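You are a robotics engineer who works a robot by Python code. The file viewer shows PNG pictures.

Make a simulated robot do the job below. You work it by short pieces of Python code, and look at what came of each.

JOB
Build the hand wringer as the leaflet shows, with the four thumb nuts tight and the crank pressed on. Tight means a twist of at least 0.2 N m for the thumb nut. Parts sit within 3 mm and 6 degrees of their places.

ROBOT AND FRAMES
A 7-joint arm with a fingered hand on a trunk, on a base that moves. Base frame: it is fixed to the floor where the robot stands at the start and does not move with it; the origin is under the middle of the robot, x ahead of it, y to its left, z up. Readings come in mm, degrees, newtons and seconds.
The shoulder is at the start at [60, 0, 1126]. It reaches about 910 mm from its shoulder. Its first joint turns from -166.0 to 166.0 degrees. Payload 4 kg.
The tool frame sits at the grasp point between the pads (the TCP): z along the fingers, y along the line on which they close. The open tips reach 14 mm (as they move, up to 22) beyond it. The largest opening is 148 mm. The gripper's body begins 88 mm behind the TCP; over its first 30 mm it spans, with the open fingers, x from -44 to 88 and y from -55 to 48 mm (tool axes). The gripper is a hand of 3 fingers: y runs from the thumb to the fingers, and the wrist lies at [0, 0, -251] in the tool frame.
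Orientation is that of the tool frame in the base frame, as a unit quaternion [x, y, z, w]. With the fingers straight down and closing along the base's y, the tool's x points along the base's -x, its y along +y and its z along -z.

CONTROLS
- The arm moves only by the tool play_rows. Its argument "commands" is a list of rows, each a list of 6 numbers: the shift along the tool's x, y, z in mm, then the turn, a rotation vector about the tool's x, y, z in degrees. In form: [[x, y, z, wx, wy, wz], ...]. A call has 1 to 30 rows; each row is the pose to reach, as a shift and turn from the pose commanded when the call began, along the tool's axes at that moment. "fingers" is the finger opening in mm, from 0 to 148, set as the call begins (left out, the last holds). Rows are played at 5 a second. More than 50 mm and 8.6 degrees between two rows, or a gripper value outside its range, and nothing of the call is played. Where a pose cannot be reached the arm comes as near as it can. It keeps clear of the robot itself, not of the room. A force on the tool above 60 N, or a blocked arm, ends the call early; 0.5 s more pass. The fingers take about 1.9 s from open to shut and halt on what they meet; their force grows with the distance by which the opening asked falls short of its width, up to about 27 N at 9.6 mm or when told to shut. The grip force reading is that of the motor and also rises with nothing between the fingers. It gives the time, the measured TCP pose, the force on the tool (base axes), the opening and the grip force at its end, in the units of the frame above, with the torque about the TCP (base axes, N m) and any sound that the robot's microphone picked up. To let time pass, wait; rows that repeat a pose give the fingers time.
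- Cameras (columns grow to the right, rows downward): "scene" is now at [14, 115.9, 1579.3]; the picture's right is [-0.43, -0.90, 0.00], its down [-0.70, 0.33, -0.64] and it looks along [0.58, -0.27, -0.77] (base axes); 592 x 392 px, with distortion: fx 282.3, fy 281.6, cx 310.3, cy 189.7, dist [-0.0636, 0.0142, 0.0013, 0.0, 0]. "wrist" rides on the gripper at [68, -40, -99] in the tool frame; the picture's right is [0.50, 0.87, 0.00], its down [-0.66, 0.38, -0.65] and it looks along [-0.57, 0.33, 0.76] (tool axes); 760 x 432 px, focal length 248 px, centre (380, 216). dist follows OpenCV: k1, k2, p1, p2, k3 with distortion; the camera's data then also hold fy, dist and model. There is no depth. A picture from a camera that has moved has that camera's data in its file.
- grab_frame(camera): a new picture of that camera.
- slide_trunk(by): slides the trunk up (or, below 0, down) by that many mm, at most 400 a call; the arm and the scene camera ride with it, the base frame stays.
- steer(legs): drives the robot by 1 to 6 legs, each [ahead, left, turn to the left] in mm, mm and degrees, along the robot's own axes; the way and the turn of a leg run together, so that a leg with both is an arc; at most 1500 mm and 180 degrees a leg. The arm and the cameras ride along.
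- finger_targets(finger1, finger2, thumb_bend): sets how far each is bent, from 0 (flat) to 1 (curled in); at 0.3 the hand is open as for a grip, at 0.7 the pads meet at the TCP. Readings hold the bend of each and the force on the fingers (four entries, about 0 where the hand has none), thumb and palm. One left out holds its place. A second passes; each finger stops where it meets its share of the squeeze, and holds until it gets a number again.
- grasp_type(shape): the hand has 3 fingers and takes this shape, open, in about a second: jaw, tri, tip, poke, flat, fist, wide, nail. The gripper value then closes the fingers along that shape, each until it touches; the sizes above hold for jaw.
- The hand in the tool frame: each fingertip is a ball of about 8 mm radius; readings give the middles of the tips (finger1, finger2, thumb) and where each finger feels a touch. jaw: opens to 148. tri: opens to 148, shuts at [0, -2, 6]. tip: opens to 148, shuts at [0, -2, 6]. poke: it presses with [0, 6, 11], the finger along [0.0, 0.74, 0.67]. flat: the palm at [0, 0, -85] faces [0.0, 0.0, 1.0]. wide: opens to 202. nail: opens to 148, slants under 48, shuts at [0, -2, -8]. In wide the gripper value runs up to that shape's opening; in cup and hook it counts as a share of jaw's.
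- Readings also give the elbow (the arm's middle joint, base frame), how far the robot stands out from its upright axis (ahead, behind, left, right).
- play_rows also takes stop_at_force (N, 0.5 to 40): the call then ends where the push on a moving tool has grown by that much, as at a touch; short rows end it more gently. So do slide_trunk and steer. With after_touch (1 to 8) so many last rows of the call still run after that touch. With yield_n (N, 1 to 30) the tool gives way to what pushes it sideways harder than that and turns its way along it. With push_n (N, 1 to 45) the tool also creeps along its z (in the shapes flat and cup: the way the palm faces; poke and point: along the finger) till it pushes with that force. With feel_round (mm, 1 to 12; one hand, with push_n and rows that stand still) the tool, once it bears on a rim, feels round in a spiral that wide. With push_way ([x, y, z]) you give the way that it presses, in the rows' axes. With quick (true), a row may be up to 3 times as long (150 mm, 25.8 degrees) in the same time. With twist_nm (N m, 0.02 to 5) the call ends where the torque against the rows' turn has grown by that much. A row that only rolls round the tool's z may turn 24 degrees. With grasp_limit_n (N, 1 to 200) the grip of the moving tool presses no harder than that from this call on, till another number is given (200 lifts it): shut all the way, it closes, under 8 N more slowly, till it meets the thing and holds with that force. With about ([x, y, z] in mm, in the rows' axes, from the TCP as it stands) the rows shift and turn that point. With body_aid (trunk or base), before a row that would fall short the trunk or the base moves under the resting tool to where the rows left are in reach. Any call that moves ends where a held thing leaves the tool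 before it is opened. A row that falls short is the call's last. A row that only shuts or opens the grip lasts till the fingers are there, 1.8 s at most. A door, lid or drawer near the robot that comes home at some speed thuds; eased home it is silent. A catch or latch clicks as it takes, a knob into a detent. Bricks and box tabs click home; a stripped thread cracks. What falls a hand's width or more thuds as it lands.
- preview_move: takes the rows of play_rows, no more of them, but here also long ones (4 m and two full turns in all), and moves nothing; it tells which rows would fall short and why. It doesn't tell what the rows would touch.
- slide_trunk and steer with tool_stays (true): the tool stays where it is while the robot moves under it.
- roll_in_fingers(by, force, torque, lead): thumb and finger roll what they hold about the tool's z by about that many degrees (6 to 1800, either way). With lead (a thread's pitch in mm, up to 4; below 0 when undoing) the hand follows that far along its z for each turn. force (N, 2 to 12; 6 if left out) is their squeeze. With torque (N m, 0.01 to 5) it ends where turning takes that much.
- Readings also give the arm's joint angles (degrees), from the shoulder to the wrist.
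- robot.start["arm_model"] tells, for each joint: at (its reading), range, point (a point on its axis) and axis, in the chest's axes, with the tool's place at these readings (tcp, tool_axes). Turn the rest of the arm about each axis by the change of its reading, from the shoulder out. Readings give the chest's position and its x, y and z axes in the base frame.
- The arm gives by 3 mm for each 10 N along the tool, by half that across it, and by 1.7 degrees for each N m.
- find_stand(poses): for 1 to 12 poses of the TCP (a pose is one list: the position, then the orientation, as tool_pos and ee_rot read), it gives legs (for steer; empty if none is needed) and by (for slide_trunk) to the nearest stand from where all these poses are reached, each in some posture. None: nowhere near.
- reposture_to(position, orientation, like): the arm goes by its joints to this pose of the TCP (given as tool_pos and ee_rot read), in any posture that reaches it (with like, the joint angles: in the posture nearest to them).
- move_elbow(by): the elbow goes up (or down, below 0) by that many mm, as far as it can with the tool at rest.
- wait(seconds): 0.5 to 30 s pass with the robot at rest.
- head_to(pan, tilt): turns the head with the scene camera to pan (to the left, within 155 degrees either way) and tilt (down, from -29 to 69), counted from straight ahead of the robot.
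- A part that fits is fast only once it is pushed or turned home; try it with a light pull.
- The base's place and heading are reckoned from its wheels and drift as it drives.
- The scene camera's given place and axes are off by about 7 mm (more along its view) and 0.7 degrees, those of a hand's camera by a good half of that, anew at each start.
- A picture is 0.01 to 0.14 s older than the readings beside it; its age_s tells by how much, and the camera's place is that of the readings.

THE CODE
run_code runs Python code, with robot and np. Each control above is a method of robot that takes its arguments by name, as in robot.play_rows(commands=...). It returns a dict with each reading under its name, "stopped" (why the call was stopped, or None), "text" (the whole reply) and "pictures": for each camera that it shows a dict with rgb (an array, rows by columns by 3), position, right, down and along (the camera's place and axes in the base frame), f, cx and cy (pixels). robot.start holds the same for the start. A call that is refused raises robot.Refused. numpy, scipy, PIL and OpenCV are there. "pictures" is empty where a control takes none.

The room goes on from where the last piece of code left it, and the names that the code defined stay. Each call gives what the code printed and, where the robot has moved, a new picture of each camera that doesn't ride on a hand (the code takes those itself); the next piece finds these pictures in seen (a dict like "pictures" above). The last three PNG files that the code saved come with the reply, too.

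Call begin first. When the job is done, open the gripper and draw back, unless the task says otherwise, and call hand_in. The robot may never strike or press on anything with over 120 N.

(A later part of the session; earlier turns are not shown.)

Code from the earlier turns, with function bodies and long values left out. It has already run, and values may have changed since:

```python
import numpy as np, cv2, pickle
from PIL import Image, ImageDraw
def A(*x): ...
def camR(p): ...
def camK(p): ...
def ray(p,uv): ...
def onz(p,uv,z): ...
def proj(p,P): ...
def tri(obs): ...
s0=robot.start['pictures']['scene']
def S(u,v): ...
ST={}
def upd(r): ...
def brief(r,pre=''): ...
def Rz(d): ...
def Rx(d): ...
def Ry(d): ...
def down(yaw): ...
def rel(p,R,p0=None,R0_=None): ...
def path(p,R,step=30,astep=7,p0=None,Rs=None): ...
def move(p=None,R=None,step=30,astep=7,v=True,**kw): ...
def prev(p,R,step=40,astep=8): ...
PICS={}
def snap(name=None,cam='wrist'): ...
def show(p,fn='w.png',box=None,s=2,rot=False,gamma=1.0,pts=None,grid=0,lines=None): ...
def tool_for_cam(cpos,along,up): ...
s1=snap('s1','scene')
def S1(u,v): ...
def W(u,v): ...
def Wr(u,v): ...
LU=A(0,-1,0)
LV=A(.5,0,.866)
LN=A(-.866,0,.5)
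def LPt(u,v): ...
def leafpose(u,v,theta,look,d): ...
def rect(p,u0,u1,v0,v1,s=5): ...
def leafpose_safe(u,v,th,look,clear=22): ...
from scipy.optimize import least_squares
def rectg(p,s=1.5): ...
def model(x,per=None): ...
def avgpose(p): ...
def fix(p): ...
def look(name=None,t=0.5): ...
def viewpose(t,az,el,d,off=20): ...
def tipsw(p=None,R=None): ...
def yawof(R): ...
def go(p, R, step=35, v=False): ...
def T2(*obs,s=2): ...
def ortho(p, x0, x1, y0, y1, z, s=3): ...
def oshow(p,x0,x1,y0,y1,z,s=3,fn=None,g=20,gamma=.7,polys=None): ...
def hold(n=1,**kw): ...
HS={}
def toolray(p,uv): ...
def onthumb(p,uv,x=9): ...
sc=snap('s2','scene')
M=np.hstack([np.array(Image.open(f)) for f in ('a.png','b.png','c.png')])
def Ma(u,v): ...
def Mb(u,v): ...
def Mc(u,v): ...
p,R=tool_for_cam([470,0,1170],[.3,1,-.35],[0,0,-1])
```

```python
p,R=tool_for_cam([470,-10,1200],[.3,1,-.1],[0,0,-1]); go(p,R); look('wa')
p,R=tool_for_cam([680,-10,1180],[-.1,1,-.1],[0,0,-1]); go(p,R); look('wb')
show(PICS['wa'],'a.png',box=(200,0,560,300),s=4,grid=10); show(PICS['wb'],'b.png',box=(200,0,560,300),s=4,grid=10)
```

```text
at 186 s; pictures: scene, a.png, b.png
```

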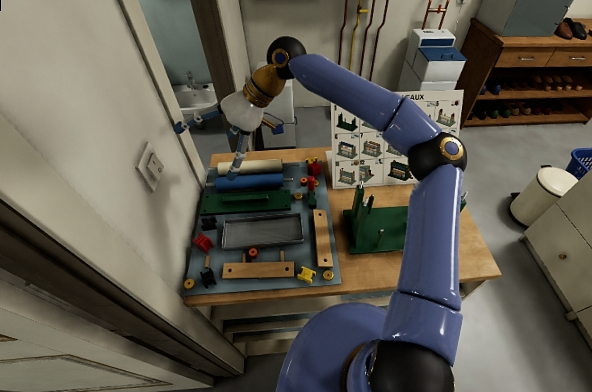

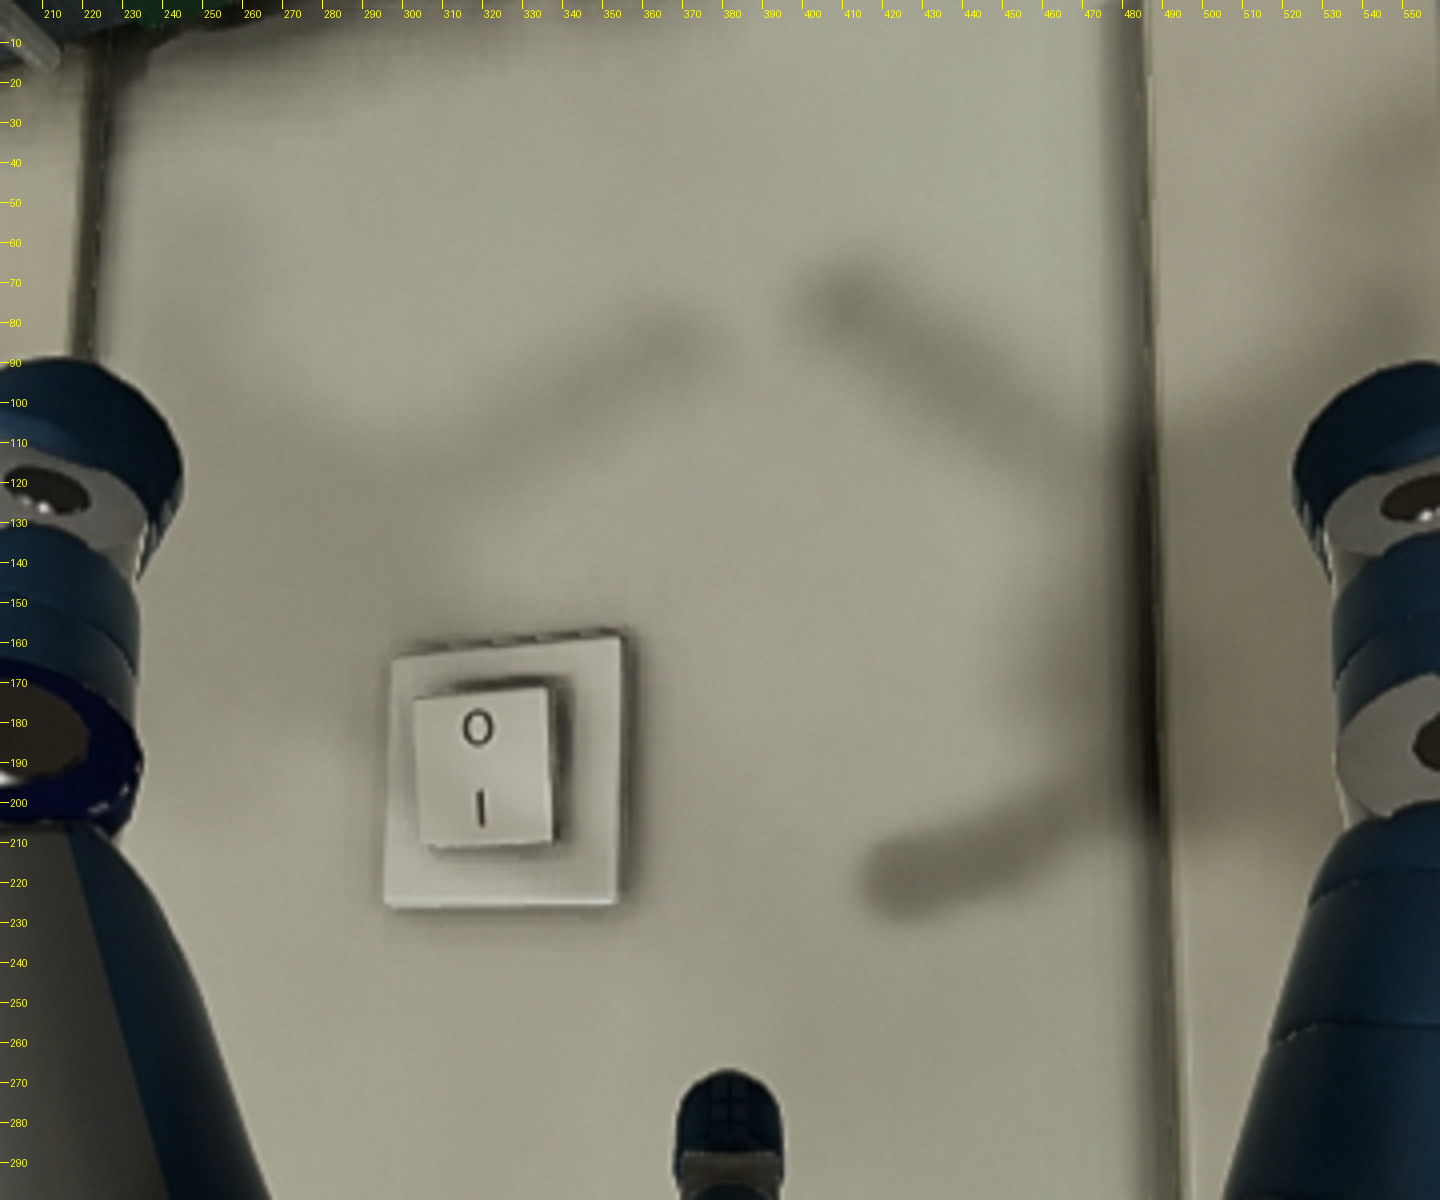

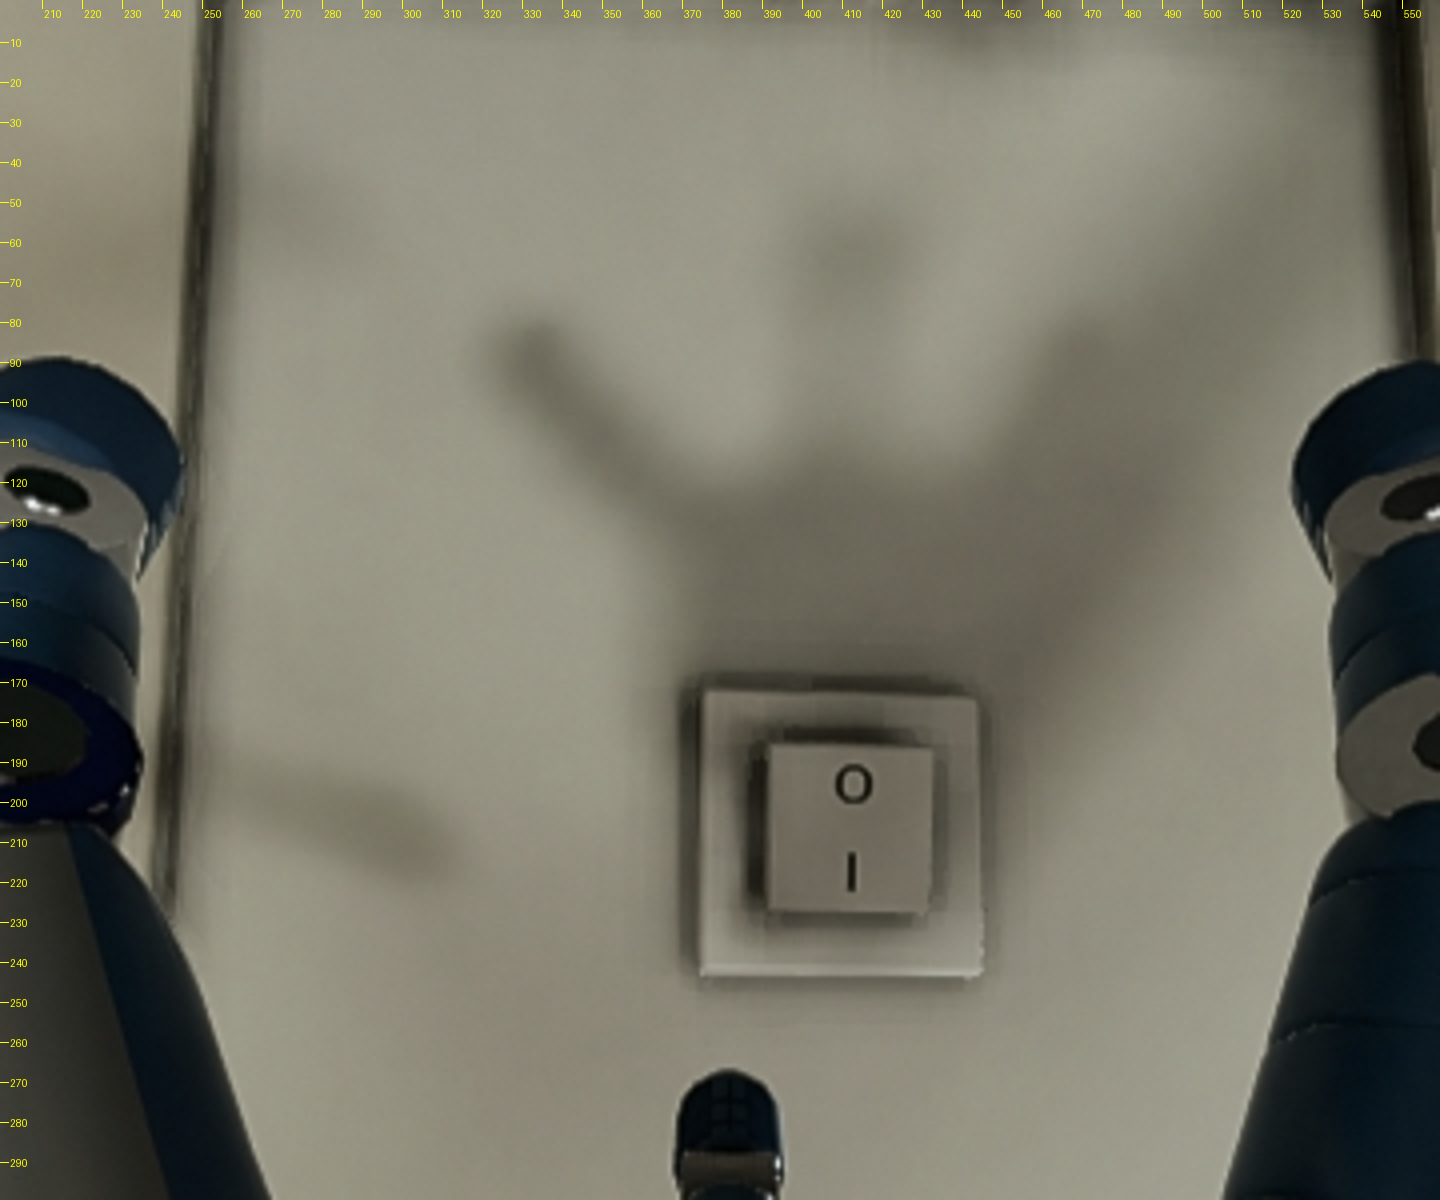

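```python
def TB(*obs):
    return tri([(PICS[k],(x0+u/s-.5,y0+v/s-.5)) for k,x0,y0,s,u,v in obs])
for n,a,b in [('plate c1',(391,660),(706,690)),('plate c2',(619,637),(977,698)),('plate c3',(617,903),(982,974)),('plate c4',(385,906),(700,974)),('rocker',(546,688),(932,748)),('rocker2',(414,697),(769,745))]:
    print(n,*TB(('wa',200,0,4,*a),('wb',200,0,4,*b)))
def ony(p,uv,y):
    o,v=ray(p,uv); return o+v*(y-o[1])/v[1]
for y in (240,250,260): print(y,ony(PICS['wa'],(200+1150/4,100/4),y),ony(PICS['wb'],(200+1410/4,100/4),y),'|',ony(PICS['wa'],(200+78/4,200/4),y),ony(PICS['wb'],(200+192/4,200/4),y))
lib3=r'''
FD=np.array([[.866,.5,0],[-.866,.5,0],[0,-1,0]])
_W=[0,30,50,100,148,202]
def fingerpts(w):
    r1=np.interp(w,_W,[39,53,59,70,68,75]); z1=np.interp(w,_W,[-37,-40,-42,-48,-47,-52]); r2=np.interp(w,_W,[17,34,42,63,79,98]); z2=-14
    return [(41,-88,12),(r1,z1,10.5),(r2,z2,9.5),(w/2+8,6,8)]
def handsph(w,body=True):
    ws=[w]*3 if np.isscalar(w) else w
    S=[]
    for e,wi in zip(FD,ws):
        P=np.array(fingerpts(wi),float)
        for a,b in zip(P[:-1],P[1:]):
            for t in np.linspace(0,1,5):
                q=a+(b-a)*t; S.append([*(e*q[0]+[0,0,q[1]]),q[2]])
    if body:
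        for z in (-96,-110,-128):
            for a in range(0,360,20): S.append([40*np.cos(np.radians(a)),40*np.sin(np.radians(a)),z,9])
        for z in (-150,-175,-200,-225): S.append([0,0,z,42])
        S.append([0,0,-251,46]); S.append([77,-45,-110,24])
    return np.array(S)
BOXES=dict(wall=([380,259,0],[800,400,2500]),trimN=([300,246,0],[425,400,2500]),trimF=([785,246,0],[880,400,2500]),switch=([560,234,1118],[648,260,1202]),table=([415,-612,700],[975,251,861]))
def boxd(P,lo,hi):
    d=np.maximum(np.array(lo)-P,P-np.array(hi)); return np.linalg.norm(np.maximum(d,0),axis=1)+np.minimum(d.max(1),0)
def clear(p,R,w,boxes=None):
    S=handsph(w); P=np.array(p)+S[:,:3]@R.T; out={}
    for k,b in (boxes or BOXES).items():
        if len(b)==2: out[k]=round(float((boxd(P,*b)-S[:,3]).min()),1)
        else:
            c,Rb,h=b; out[k]=round(float((boxd((P-c)@Rb,-np.array(h),np.array(h))-S[:,3]).min()),1)
    return out
def minclear(p,R,w,boxes=None):
    c=clear(p,R,w,boxes); k=min(c,key=c.get); return c[k],k
'''
open('lib3.py','w').write(lib3); exec(lib3)
BOXES['leaflet']=(LPt(212,150)-5*LN,np.c_[LU,LV,LN],[214,152,5]); BOXES['leafback']=([760,-605,850],[930,-175,900])
BOXES['frameL']=([520,-238,860],[660,-212,1060]); BOXES['frameR']=([520,-488,860],[660,-462,1060])
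for nm,t,az,el,d,off in [('y0',[470,-72,880],-90,75,190,25),('y1',[470,-72,880],-170,55,190,25),('k0',[480,180,880],60,50,215,28),('k1',[575,203,890],75,45,215,28),('k2',[645,205,880],75,45,215,28),('k3',[480,180,880],0,60,215,25)]:
    p,R=viewpose(t,az,el,d,off); print(nm,p,minclear(p,R,60),minclear(p,R,148))
```

```text
plate c1 [ 657.4  249.3 1112.5] [0.3 0.3]
plate c2 [ 580.4  250.3 1111.8] [0.1 0.1]
plate c3 [ 580.2  251.4 1189.7] [0.2 0.2]
plate c4 [ 658.3  252.3 1189.9] [0.2 0.2]
rocker [ 597.5  238.1 1129.1] [0.1 0.1]
rocker2 [ 641.3  238.8 1128.9] [0.4 0.4]
240 [433.5 240.  989.3] [445.7 240.  927.6] | [787.5 240.  937.1] [794.2 240.  987.3]
250 [432.1 250.  980.9] [436.6 250.  917.6] | [800.  250.  926.6] [798.8 250.  979.7]
260 [430.6 260.  972.4] [427.6 260.  907.6] | [812.6 260.  916.1] [803.3 260.  972. ]
y0 [ 470.3 -100.9  962.8] (59.5, 'frameL') (49.5, 'frameL')
y1 [471.1 -72.1 967.7] (84.8, 'frameL') (68.4, 'frameL')
k0 [468.8 161.1 992.4] (57.3, 'wall') (24.3, 'wall')
k1 [ 566.6  172.5 1000.1] (44.3, 'wall') (8.3, 'wall')
k2 [636.6 174.5 990.1] (42.3, 'wall') (6.3, 'wall')
k3 [474.  180.3 989.1] (5.0, 'trimN') (-3.7, 'trimN')
at 186 s; pictures: none, as the robot has not moved
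```

```python
BOXES['trimN']=([300,246,0],[434,400,2500]); BOXES['trimF']=([796,246,0],[890,400,2500]); BOXES['switch']=([578,236,1109],[660,260,1192])
def pathclear(p,R,w,boxes=None):
    return min(minclear(a,b,w,boxes) for a,b in path(p,R,15,5))
def sgo(p,R,w=None,margin=12,step=35,boxes=None):
    w=ST['r']['grip_width'] if w is None else w
    c=pathclear(np.array(p,float),R,w,boxes); assert c[0]>margin,c
    return go(np.array(p,float),R,step=step)
move([640,60,1100],down(30),fingers=70,v=False)
for nm,t,az,el,d,off in [('k2',[645,205,880],80,45,215,26),('k1',[575,203,890],75,45,215,26),('k0',[480,180,880],60,50,210,26),('y0',[470,-72,880],-90,75,190,25),('y1',[470,-72,880],-170,55,190,25)]:
    p,R=viewpose(t,az,el,d,off)
    if nm=='y0': sgo([470,0,1020],down(-60))
    sgo(p,R); look(nm)
def crop(k,t,r=50,s=6,gamma=.55,pts=None,lines=None):
    p=PICS[k] if isinstance(k,str) else k
    c=proj(p,t); x0,y0=int(c[0]-r),int(c[1]-r); print(k if isinstance(k,str) else '','origin',x0,y0,'s',s)
    return np.array(show(p,None,box=(x0,y0,x0+2*r,y0+2*r),s=s,grid=10,gamma=gamma,pts=None if pts is None else proj(p,pts),lines=None if lines is None else [proj(p,L) for L in lines]))
def save(fn,*rows):
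    Image.fromarray(np.vstack([np.hstack(r) for r in rows])).save(fn)
save('a.png',[crop('k2',[645,205,878],50,6,.4),crop('k1',[575,203,885]),crop('k0',[475,180,878],50,6,.4)],[crop('y0',[470,-72,880]),crop('y1',[470,-72,880]),crop('k2',[575,203,885])])
```

```text
k2 origin 330 40 s 6
k1 origin 331 35 s 6
k0 origin 338 33 s 6
y0 origin 335 49 s 6
y1 origin 331 47 s 6
k2 origin 423 32 s 6
at 203 s; pictures: scene, a.png
```

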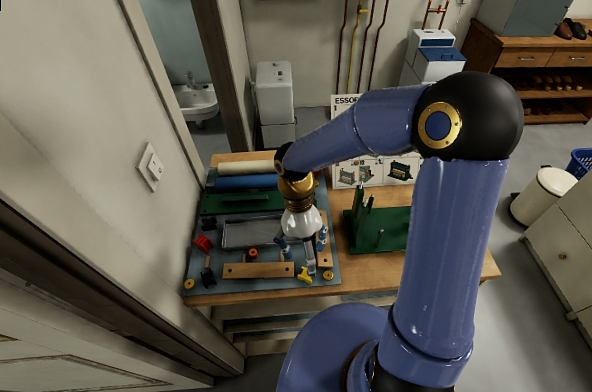

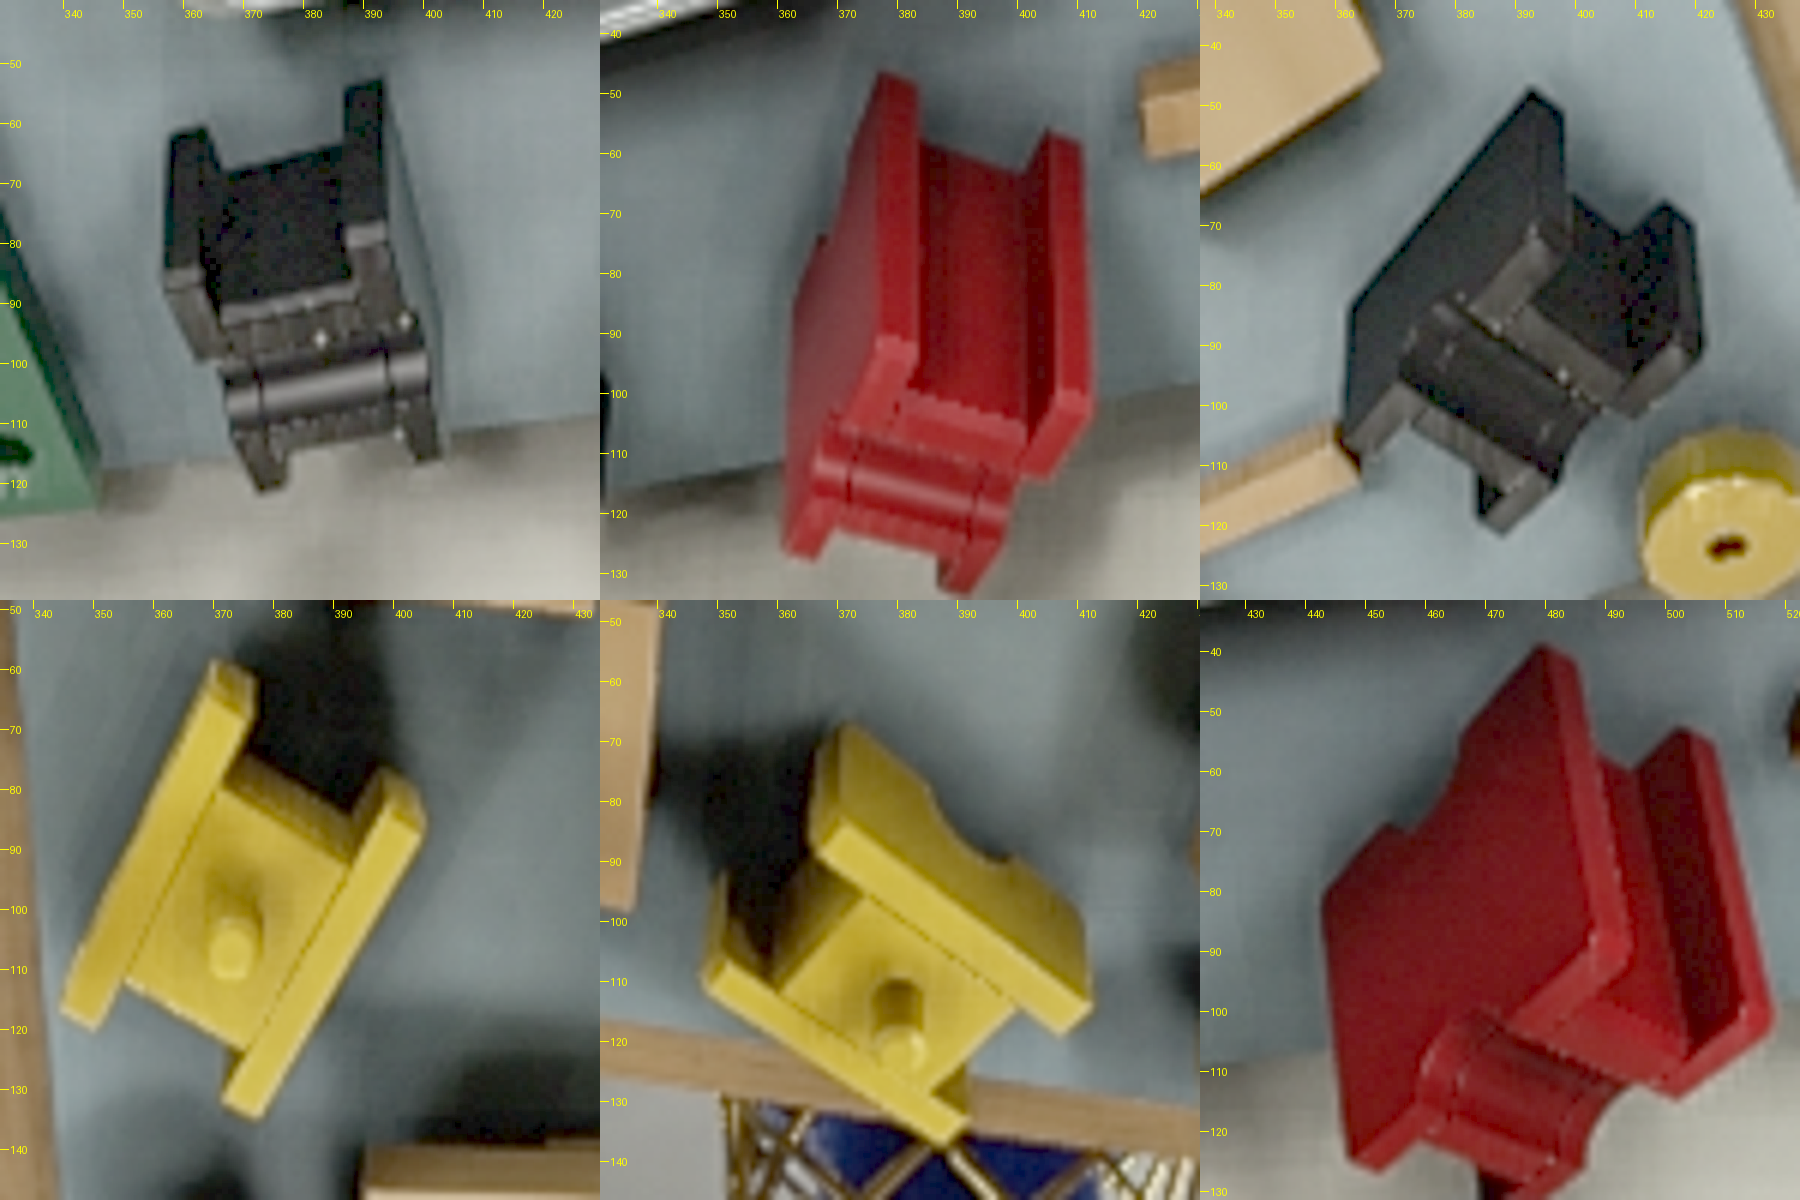

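```python
for n,a,b in [('yl1',(62,1012),(702,990)),('yl2',(255,1118),(955,1148)),('yl3',(427,826),(1093,1008)),('yl4',(212,678),(845,822)),('in1',(217,790),(862,893)),('in2',(353,866),(1015,1000)),('in3',(246,1048),(935,1098)),('in4',(122,980),(775,985)),('pin',(232,957),(900,1052))]:
    print(n,*TB(('y0',335,49,6,a[0],a[1]-600),('y1',331,47,6,b[0]-600,b[1]-600)))
sgo([500,-60,1130],down(-150))
for nm,t,az,el,d,off in [('pL0',[590,-225,1000],-90,55,230,22),('pR0',[586,-475,1000],-90,55,240,22),('pR1',[586,-475,1020],0,72,210,22),('pL1',[590,-225,1020],0,72,210,22),('pL2',[590,-225,990],80,55,240,22)]:
    p,R=viewpose(t,az,el,d,off); sgo(p,R); look(nm)
save('a.png',[crop('pL0',[590,-225,990],80,5),crop('pL1',[590,-225,1000],80,5)],[crop('pR0',[586,-475,990],80,5),crop('pR1',[586,-475,1000],80,5)])
show(PICS['pL2'],'b.png',box=(230,0,530,220),s=5,grid=10,gamma=.55)
```

```text
yl1 [451.  -63.3 894.1] [18.2 18.2]
yl2 [465.4 -80.4 917.1] [2.7 2.7]
yl3 [483.1 -72.9 909.5] [16.2 16.2]
yl4 [456.8 -60.  842.5] [5.8 5.8]
in1 [458.5 -65.9 861.2] [2.3 2.3]
in2 [474.7 -73.4 898.2] [10.2 10.2]
in3 [463.9 -77.7 907.1] [1.7 1.7]
in4 [452.9 -67.7 885.9] [11.9 11.9]
pin [461.8 -72.7 896.7] [0.3 0.3]
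pL0 origin 302 25 s 5
pL1 origin 302 23 s 5
pR0 origin 303 23 s 5
pR1 origin 300 23 s 5
at 219 s; pictures: scene, a.png, b.png
```

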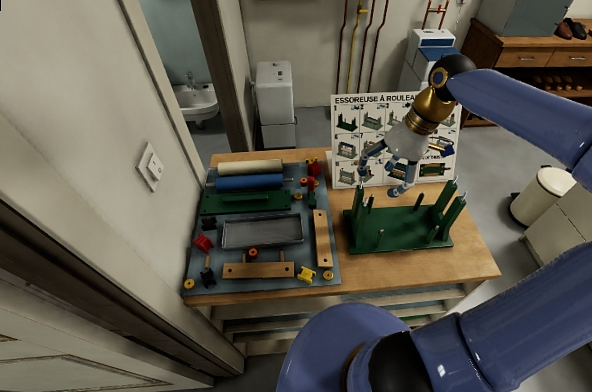

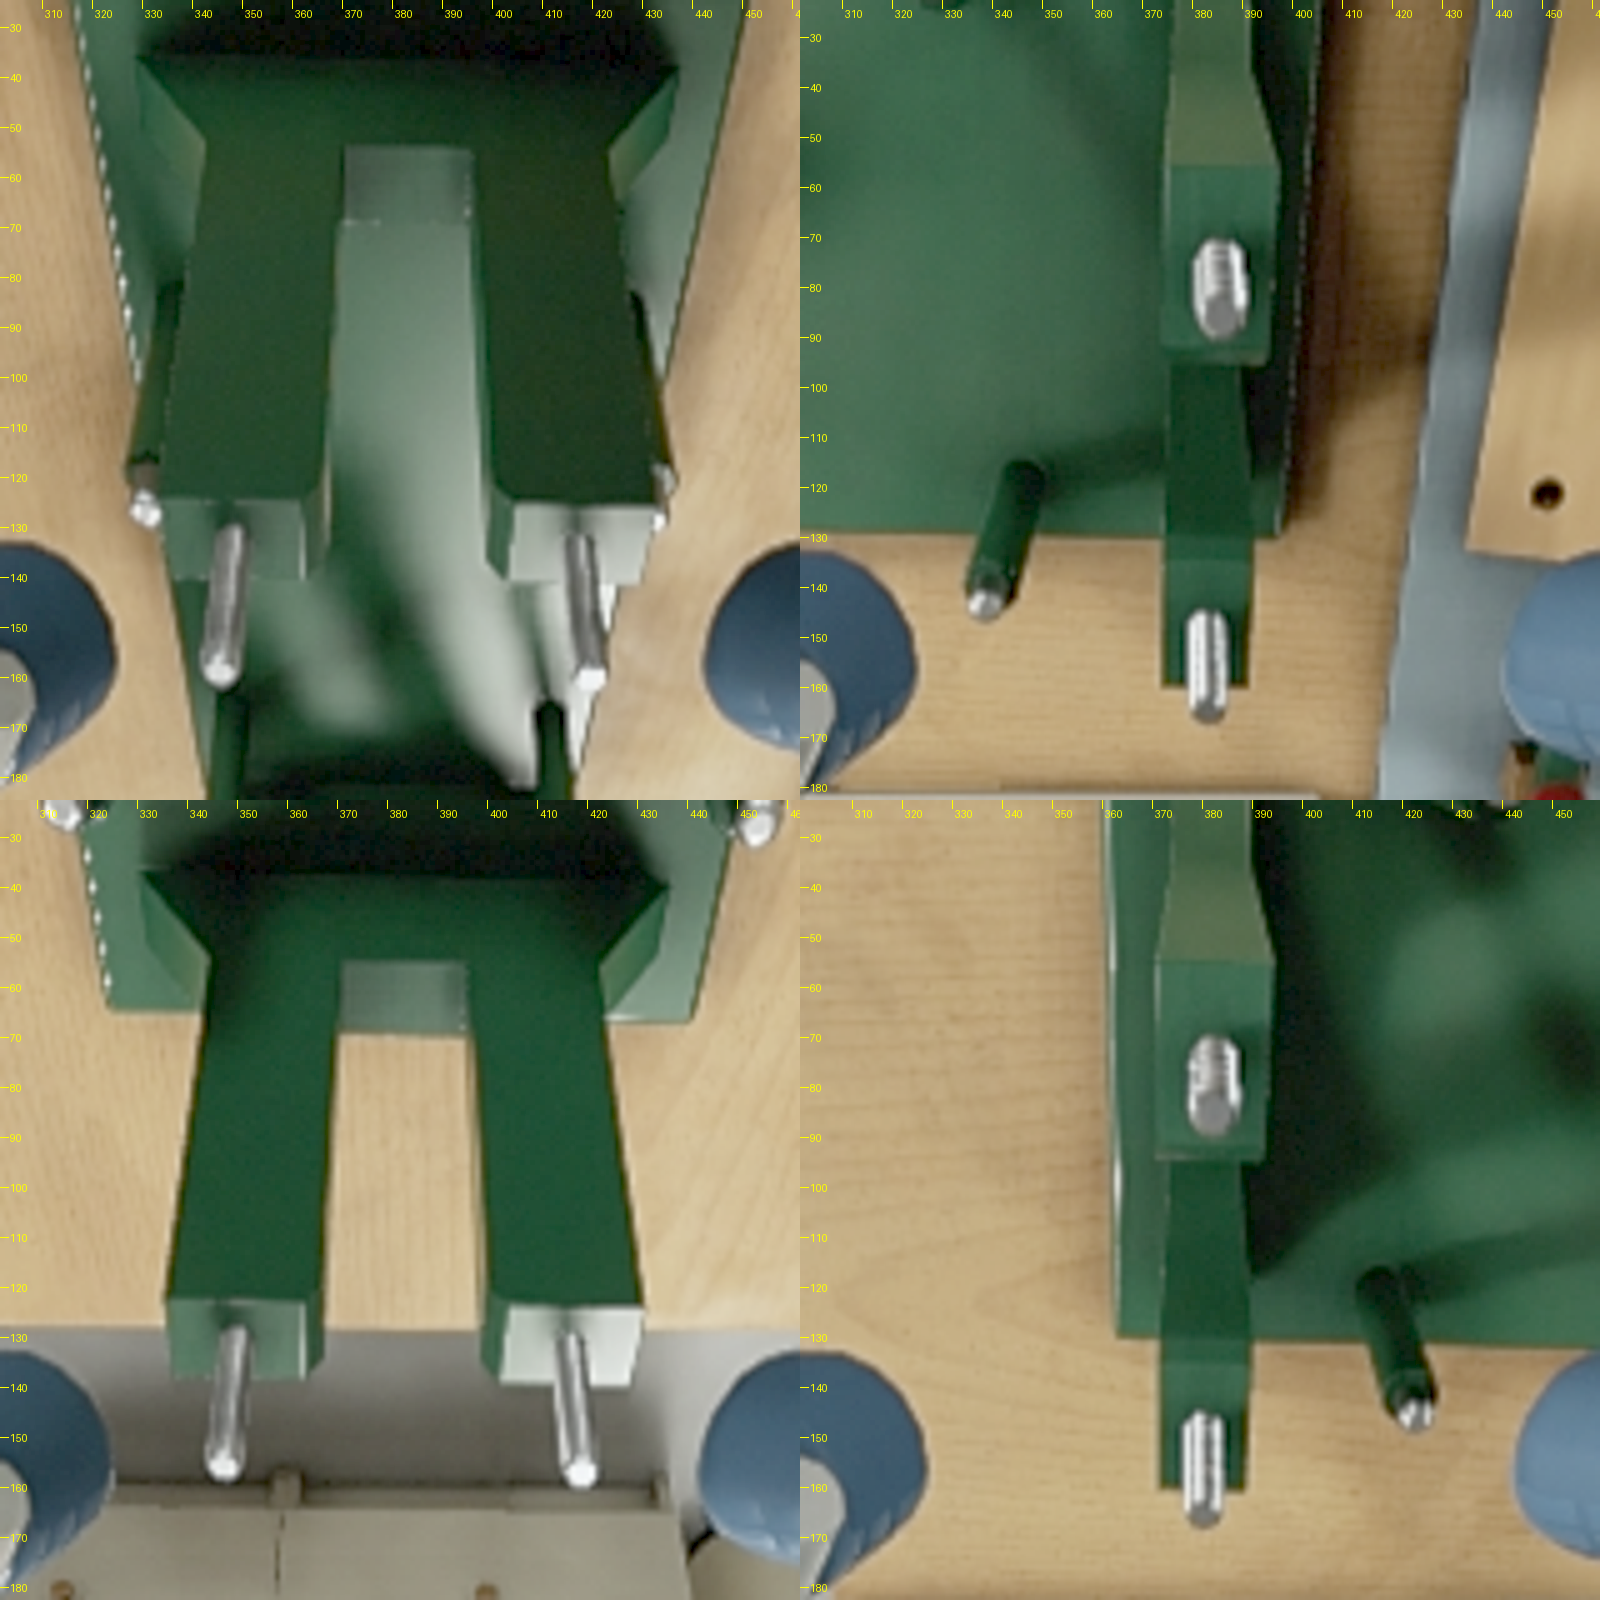

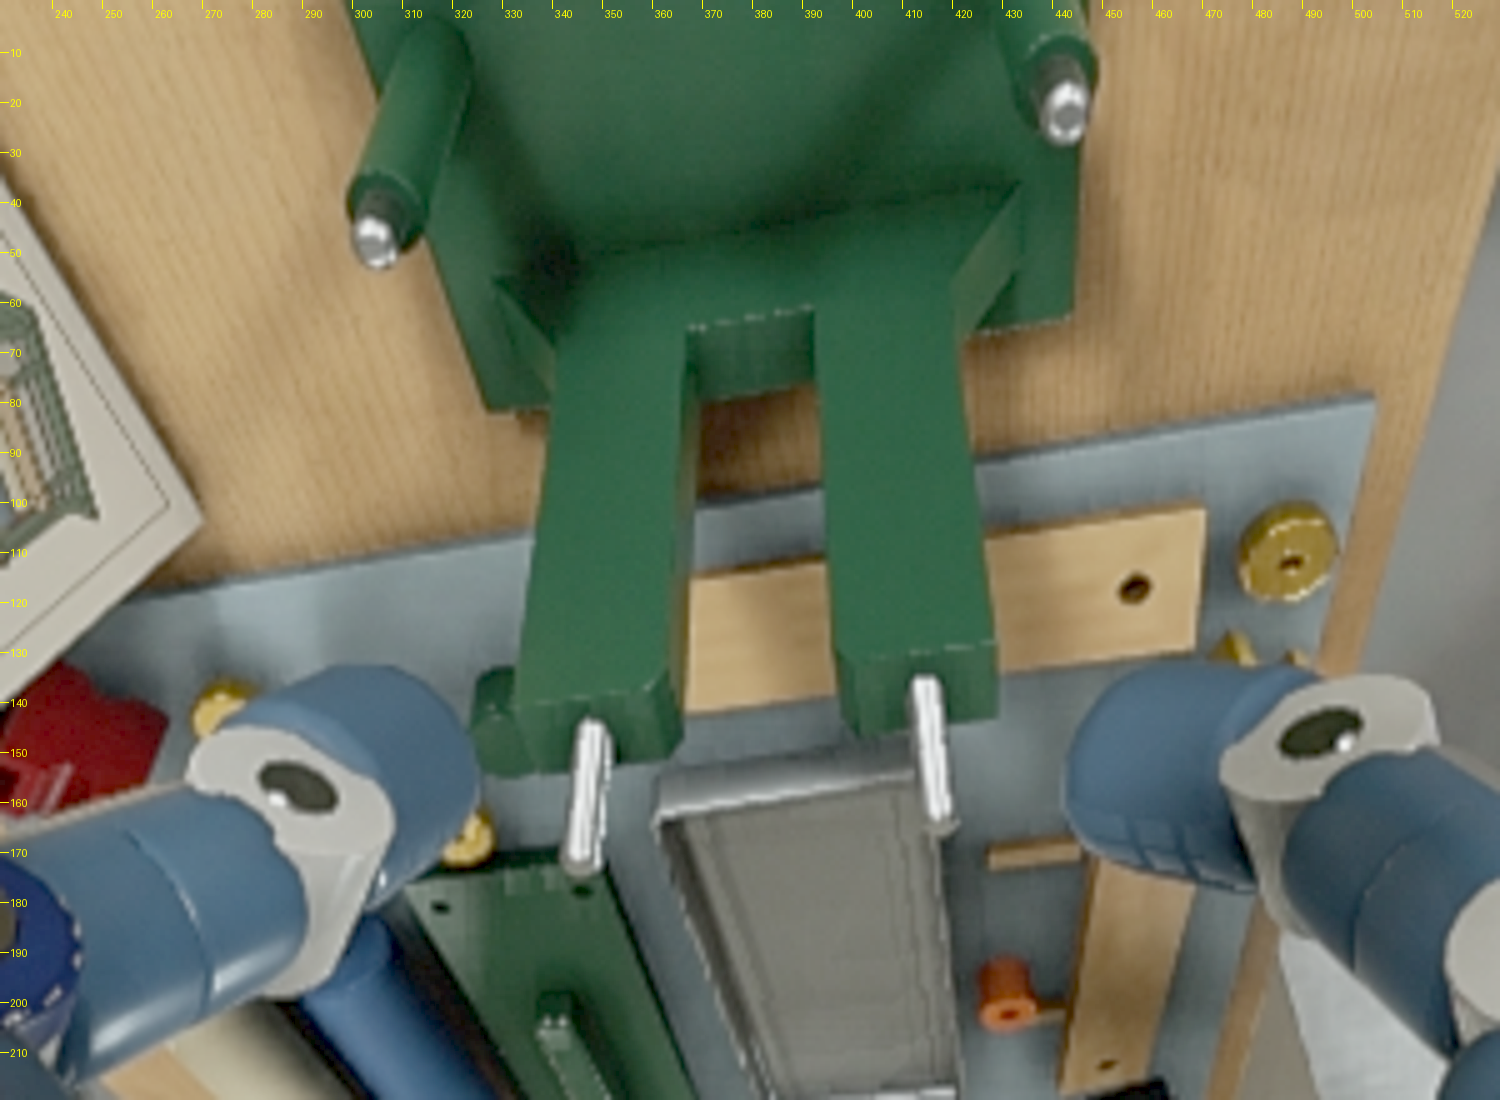

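```python
def fitmodel(par,obs,fixed=(),prior=None,sp=.55,spx=.4,v=True):
    # par: dict incl. cx,cy,yaw ; obs: list of (pic, 'expr', (u,v)) with expr in the part's frame
    names=[k for k in par if k not in fixed]; pk=sorted({o[0] for o in obs}); ex=[compile(o[1],'e','eval') for o in obs]
    def res(x):
        d=dict(par,**dict(zip(names,x))); E=x[len(names):].reshape(-1,3); Rm=Rz(d['yaw'])
        r=[(proj(PICS[o[0]],Rm@np.array(eval(e,{},d),float)+[d['cx'],d['cy'],0]-E[pk.index(o[0])])-o[2])/spx for o,e in zip(obs,ex)]
        pr=[(d[k]-m)/s for k,(m,s) in (prior or {}).items()]
        return np.r_[np.ravel(r),E.ravel()/sp,pr,(x[:len(names)]-[par[k] for k in names])/200]
    s=least_squares(res,np.r_[[par[k] for k in names],np.zeros(3*len(pk))],loss='soft_l1',f_scale=2)
    d=dict(par,**dict(zip(names,s.x))); e=np.linalg.norm(res(s.x)[:2*len(obs)].reshape(-1,2),axis=1)*spx
    if v: print({k:round(float(x),2) for k,x in d.items()}); print('px err',np.round(e,1)); print('pic shifts',dict(zip(pk,np.round(s.x[len(names):].reshape(-1,3),1).tolist())))
    return d
def OB(k,x0,y0,s,L,du=0,dv=0): return [(k,e,A(x0+(u-du)/s-.5,y0+(v-dv)/s-.5)) for e,u,v in L]
obs=OB('pL0',302,25,5,[('-xo,yo,zt',160,498),('-xc,yo,zt',306,499),('-xo,yi,zt',175,578),('-xc,yi,zt',306,578),('xc,yo,zt',514,504),('xo,yo,zt',659,505),('xc,yi,zt',507,583),('xo,yi,zt',640,583),('-xi,yo,zs',344,146),('xi,yo,zs',472,148),('-xi,yi,zs',344,221),('xi,yi,zs',469,225),('-sx,sy,zst',220,671),('sx,sy,zst',592,678),('-xf,yo,zb',137,57),('xf,yo,zb',679,66)])
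obs+=OB('pL1',302,23,5,[('-xo,yi,zt',1170,165),('-xo,yo,zt',1280,165),('-xc,yi,zt',1162,347),('-xc,yo,zt',1271,348),('xo,yi,zt',1163,686),('xo,yo,zt',1248,686),('-sx,sy,zst',1221,318),('sx,sy,zst',1208,710),('bx,by,zb',1281,537),('px,py,zp',985,605)],800)
obs+=OB('pR0',303,23,5,[('-xo,-yi,zt',165,1299),('-xc,-yi,zt',307,1301),('-xo,-yo,zt',174,1378),('-xc,-yo,zt',305,1378),('xc,-yi,zt',506,1305),('xo,-yi,zt',644,1307),('xc,-yo,zt',500,1383),('xo,-yo,zt',629,1386),('-xi,-yi,zs',342,960),('xi,-yi,zs',467,962),('-xi,-yo,zs',342,1033),('xi,-yo,zs',466,1036),('-sx,-sy,zst',225,1466),('sx,-sy,zst',582,1473),('-bx,-by,zb',108,1010),('bx,-by,zb',692,1021),('-xf,-yi,zb',142,871),('xf,-yi,zb',670,885)],0,800)
obs+=OB('pR1',300,23,5,[('-xo,-yo,zt',1158,960),('-xo,-yi,zt',1274,960),('-xc,-yo,zt',1156,1157),('-xc,-yi,zt',1266,1158),('xo,-yo,zt',1160,1488),('xo,-yi,zt',1246,1489),('-sx,-sy,zst',1213,1115),('sx,-sy,zst',1203,1514),('bx,-by,zb',1117,1337),('px,-py,zp',1416,1416)],800,800)
obs+=OB('pL2',230,0,5,[('px,py,zp',374,248),('-px,py,zp',1067,116),('sx,sy,zst',580,864),('-sx,sy,zst',941,825),('xo,yi,zt',515,702),('-xo,yi,zt',995,641),('xi,yi,zs',686,328),('-xi,yi,zs',815,308),('bx,by,zb',486,410),('-bx,by,zb',1073,316)])
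obs+=OB('f0',0,0,2,[('-sx,sy,zst',1031,319),('sx,sy,zst',989,406),('-sx,-sy,zst',484,308),('sx,-sy,zst',524,400),('-px,py,zp',897,171),('px,py,zp',862,343),('-px,-py,zp',627,163),('px,-py,zp',654,339)])
obs+=OB('f3',0,0,2,[('-sx,sy,zst',514,344),('-sx,-sy,zst',1029,354),('-px,py,zp',657,321),('px,py,zp',637,121),('-px,-py,zp',877,325),('px,-py,zp',909,127),('bx,by,zb',549,83),('bx,-by,zb',991,94)])
FM=fitmodel(dict(cx=588.5,cy=-350.4,yaw=-1,xo=40,xi=13,xc=16,yi=117,yo=133,zt=1030,zs=915,zst=1057,sx=28,sy=125,zb=873,xf=60,bx=74,by=147,px=58,py=75,zp=955),obs)
FOBS=obs
```

```text
{'cx': 588.19, 'cy': -349.85, 'yaw': -1.03, 'xo': 39.66, 'xi': 13.63, 'xc': 16.5, 'yi': 116.99, 'yo': 132.67, 'zt': 1027.67, 'zs': 913.26, 'zst': 1057.77, 'sx': 27.88, 'sy': 124.75, 'zb': 873.97, 'xf': 61.07, 'bx': 73.47, 'by': 147.71, 'px': 58.03, 'py': 75.02, 'zp': 956.62}
px err [0.1 0.2 0.6 0.7 0.1 0.4 0.6 0.3 0.3 0.4 0.3 0.1 0.8 0.1 0.7 0.  0.8 0.6 0.5 0.5 0.4 0.2 0.7 0.2 1.2 0.4 0.3 0.4 0.6 0.7 0.1 0.5 0.7 0.4 0.2 0.3 0.5
 0.6 0.1 0.2 0.3 0.3 0.3 0.5 0.2 0.7 2.3 2.  0.5 0.4 0.5 0.3 0.7 0.4 0.5 0.1 0.1 0.7 0.7 0.3 0.2 0.6 0.6 0.5 0.4 1.1 0.2 0.1 0.8 0.2 0.6 0.2 0.5 0.5
 0.5 0.2 0.2 0.6 0.2 0.2]
pic shifts {'f0': [-0.0, 0.6, 1.0], 'f3': [-0.2, 0.2, 0.5], 'pL0': [0.2, 0.1, 0.2], 'pL1': [0.4, -0.7, -0.2], 'pL2': [0.4, -0.9, -0.7], 'pR0': [-0.1, 0.4, -1.0], 'pR1': [-0.7, 0.2, 0.1]}
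at 219 s; pictures: none, as the robot has not moved
```

```python
def Hcorners(z='zt'):
    L=[]
    for a in '+-':
        for b in '+-':
            L+=[f'{a}L,{b}T,{z}',f'{a}L,{b}t,{z}',f'{a}c,{b}t,{z}']
    return L
def autolabel(par,picks,cands):
    out=[]
    for k,_,uv in picks:
        P=np.array([Rz(par['yaw'])@np.array(eval(e,{},par),float)+[par['cx'],par['cy'],0] for e in cands])
        d=np.linalg.norm(proj(PICS[k],P)-uv,axis=1); out.append((k,cands[d.argmin()],uv))
    return out
def U(L): return [(None,*q) for q in L]
yp=OB('y0',335,49,6,U([(62,1012),(97,1032),(222,1101),(257,1120),(427,826),(389,807),(247,716),(211,694),(217,790),(353,866),(246,1048),(122,980)]),0,600)
yp+=OB('y1',331,47,6,U([(702,990),(725,957),(945,1148),(968,1119),(1093,1008),(1062,1035),(845,822),(816,853),(862,893),(1015,1000),(930,1098),(775,985)]),600,600)
for k,_,uv in yp: print(k,onz(PICS[k],uv,886))
```

```text
y0 [440.4 -83.1 886. ]
y0 [444.6 -85.5 886. ]
y0 [460. -94. 886.]
y0 [464.5 -96.5 886. ]
y0 [483.8 -61.7 886. ]
y0 [479.3 -59.8 886. ]
y0 [463.3 -51.  886. ]
y0 [459.4 -49.  886. ]
y0 [459.9 -58.3 886. ]
y0 [475.5 -66.  886. ]
y0 [463.1 -87.2 886. ]
y0 [448.  -79.1 886. ]
y1 [458.1 -48.5 886. ]
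y1 [463.2 -50.9 886. ]
y1 [438.7 -82.9 886. ]
y1 [444.2 -85.  886. ]
y1 [464.1 -96.5 886. ]
y1 [459.5 -93.7 886. ]
y1 [482.4 -62.6 886. ]
y1 [478.3 -59.9 886. ]
y1 [474.4 -65.8 886. ]
y1 [463.5 -86.6 886. ]
y1 [446.8 -79.2 886. ]
y1 [460.4 -57.2 886. ]
at 219 s; pictures: none, as the robot has not moved
```

```python
yb=dict(cx=461.5,cy=-72.7,yaw=61,L=20,T=13.7,t=8.7,c=12.3,zt=886)
YB1=fitmodel(yb,autolabel(yb,yp,Hcorners()))
def rectpoly(cx,cy,yaw,hx,hy,z=0): return [Rz(yaw)@A(a*hx,b*hy,0)+[cx,cy,z] for a,b in [(1,1),(1,-1),(-1,-1),(-1,1),(1,1)]]
save('a.png',[oshow(PICS['m0'],540,670,-100,180,884,5)],[oshow(PICS['m3'],540,670,-100,180,884,5)])
save('b.png',[oshow(PICS['m1'],540,670,-100,180,884,5)],[oshow(PICS['m4'],540,670,-100,180,884,5)])
```

```text
{'cx': 461.84, 'cy': -72.27, 'yaw': 61.06, 'L': 19.45, 'T': 13.83, 't': 8.74, 'c': 12.14, 'zt': 887.02}
px err [0.4 0.1 0.1 0.  0.9 0.5 0.7 0.5 1.1 0.3 0.8 0.3 0.3 0.5 0.7 0.5 0.4 0.2 1.  0.6 0.5 1.1 0.8 1.3]
pic shifts {'y0': [-0.0, -0.0, -0.1], 'y1': [0.0, 0.0, 0.1]}
at 219 s; pictures: a.png, b.png
```

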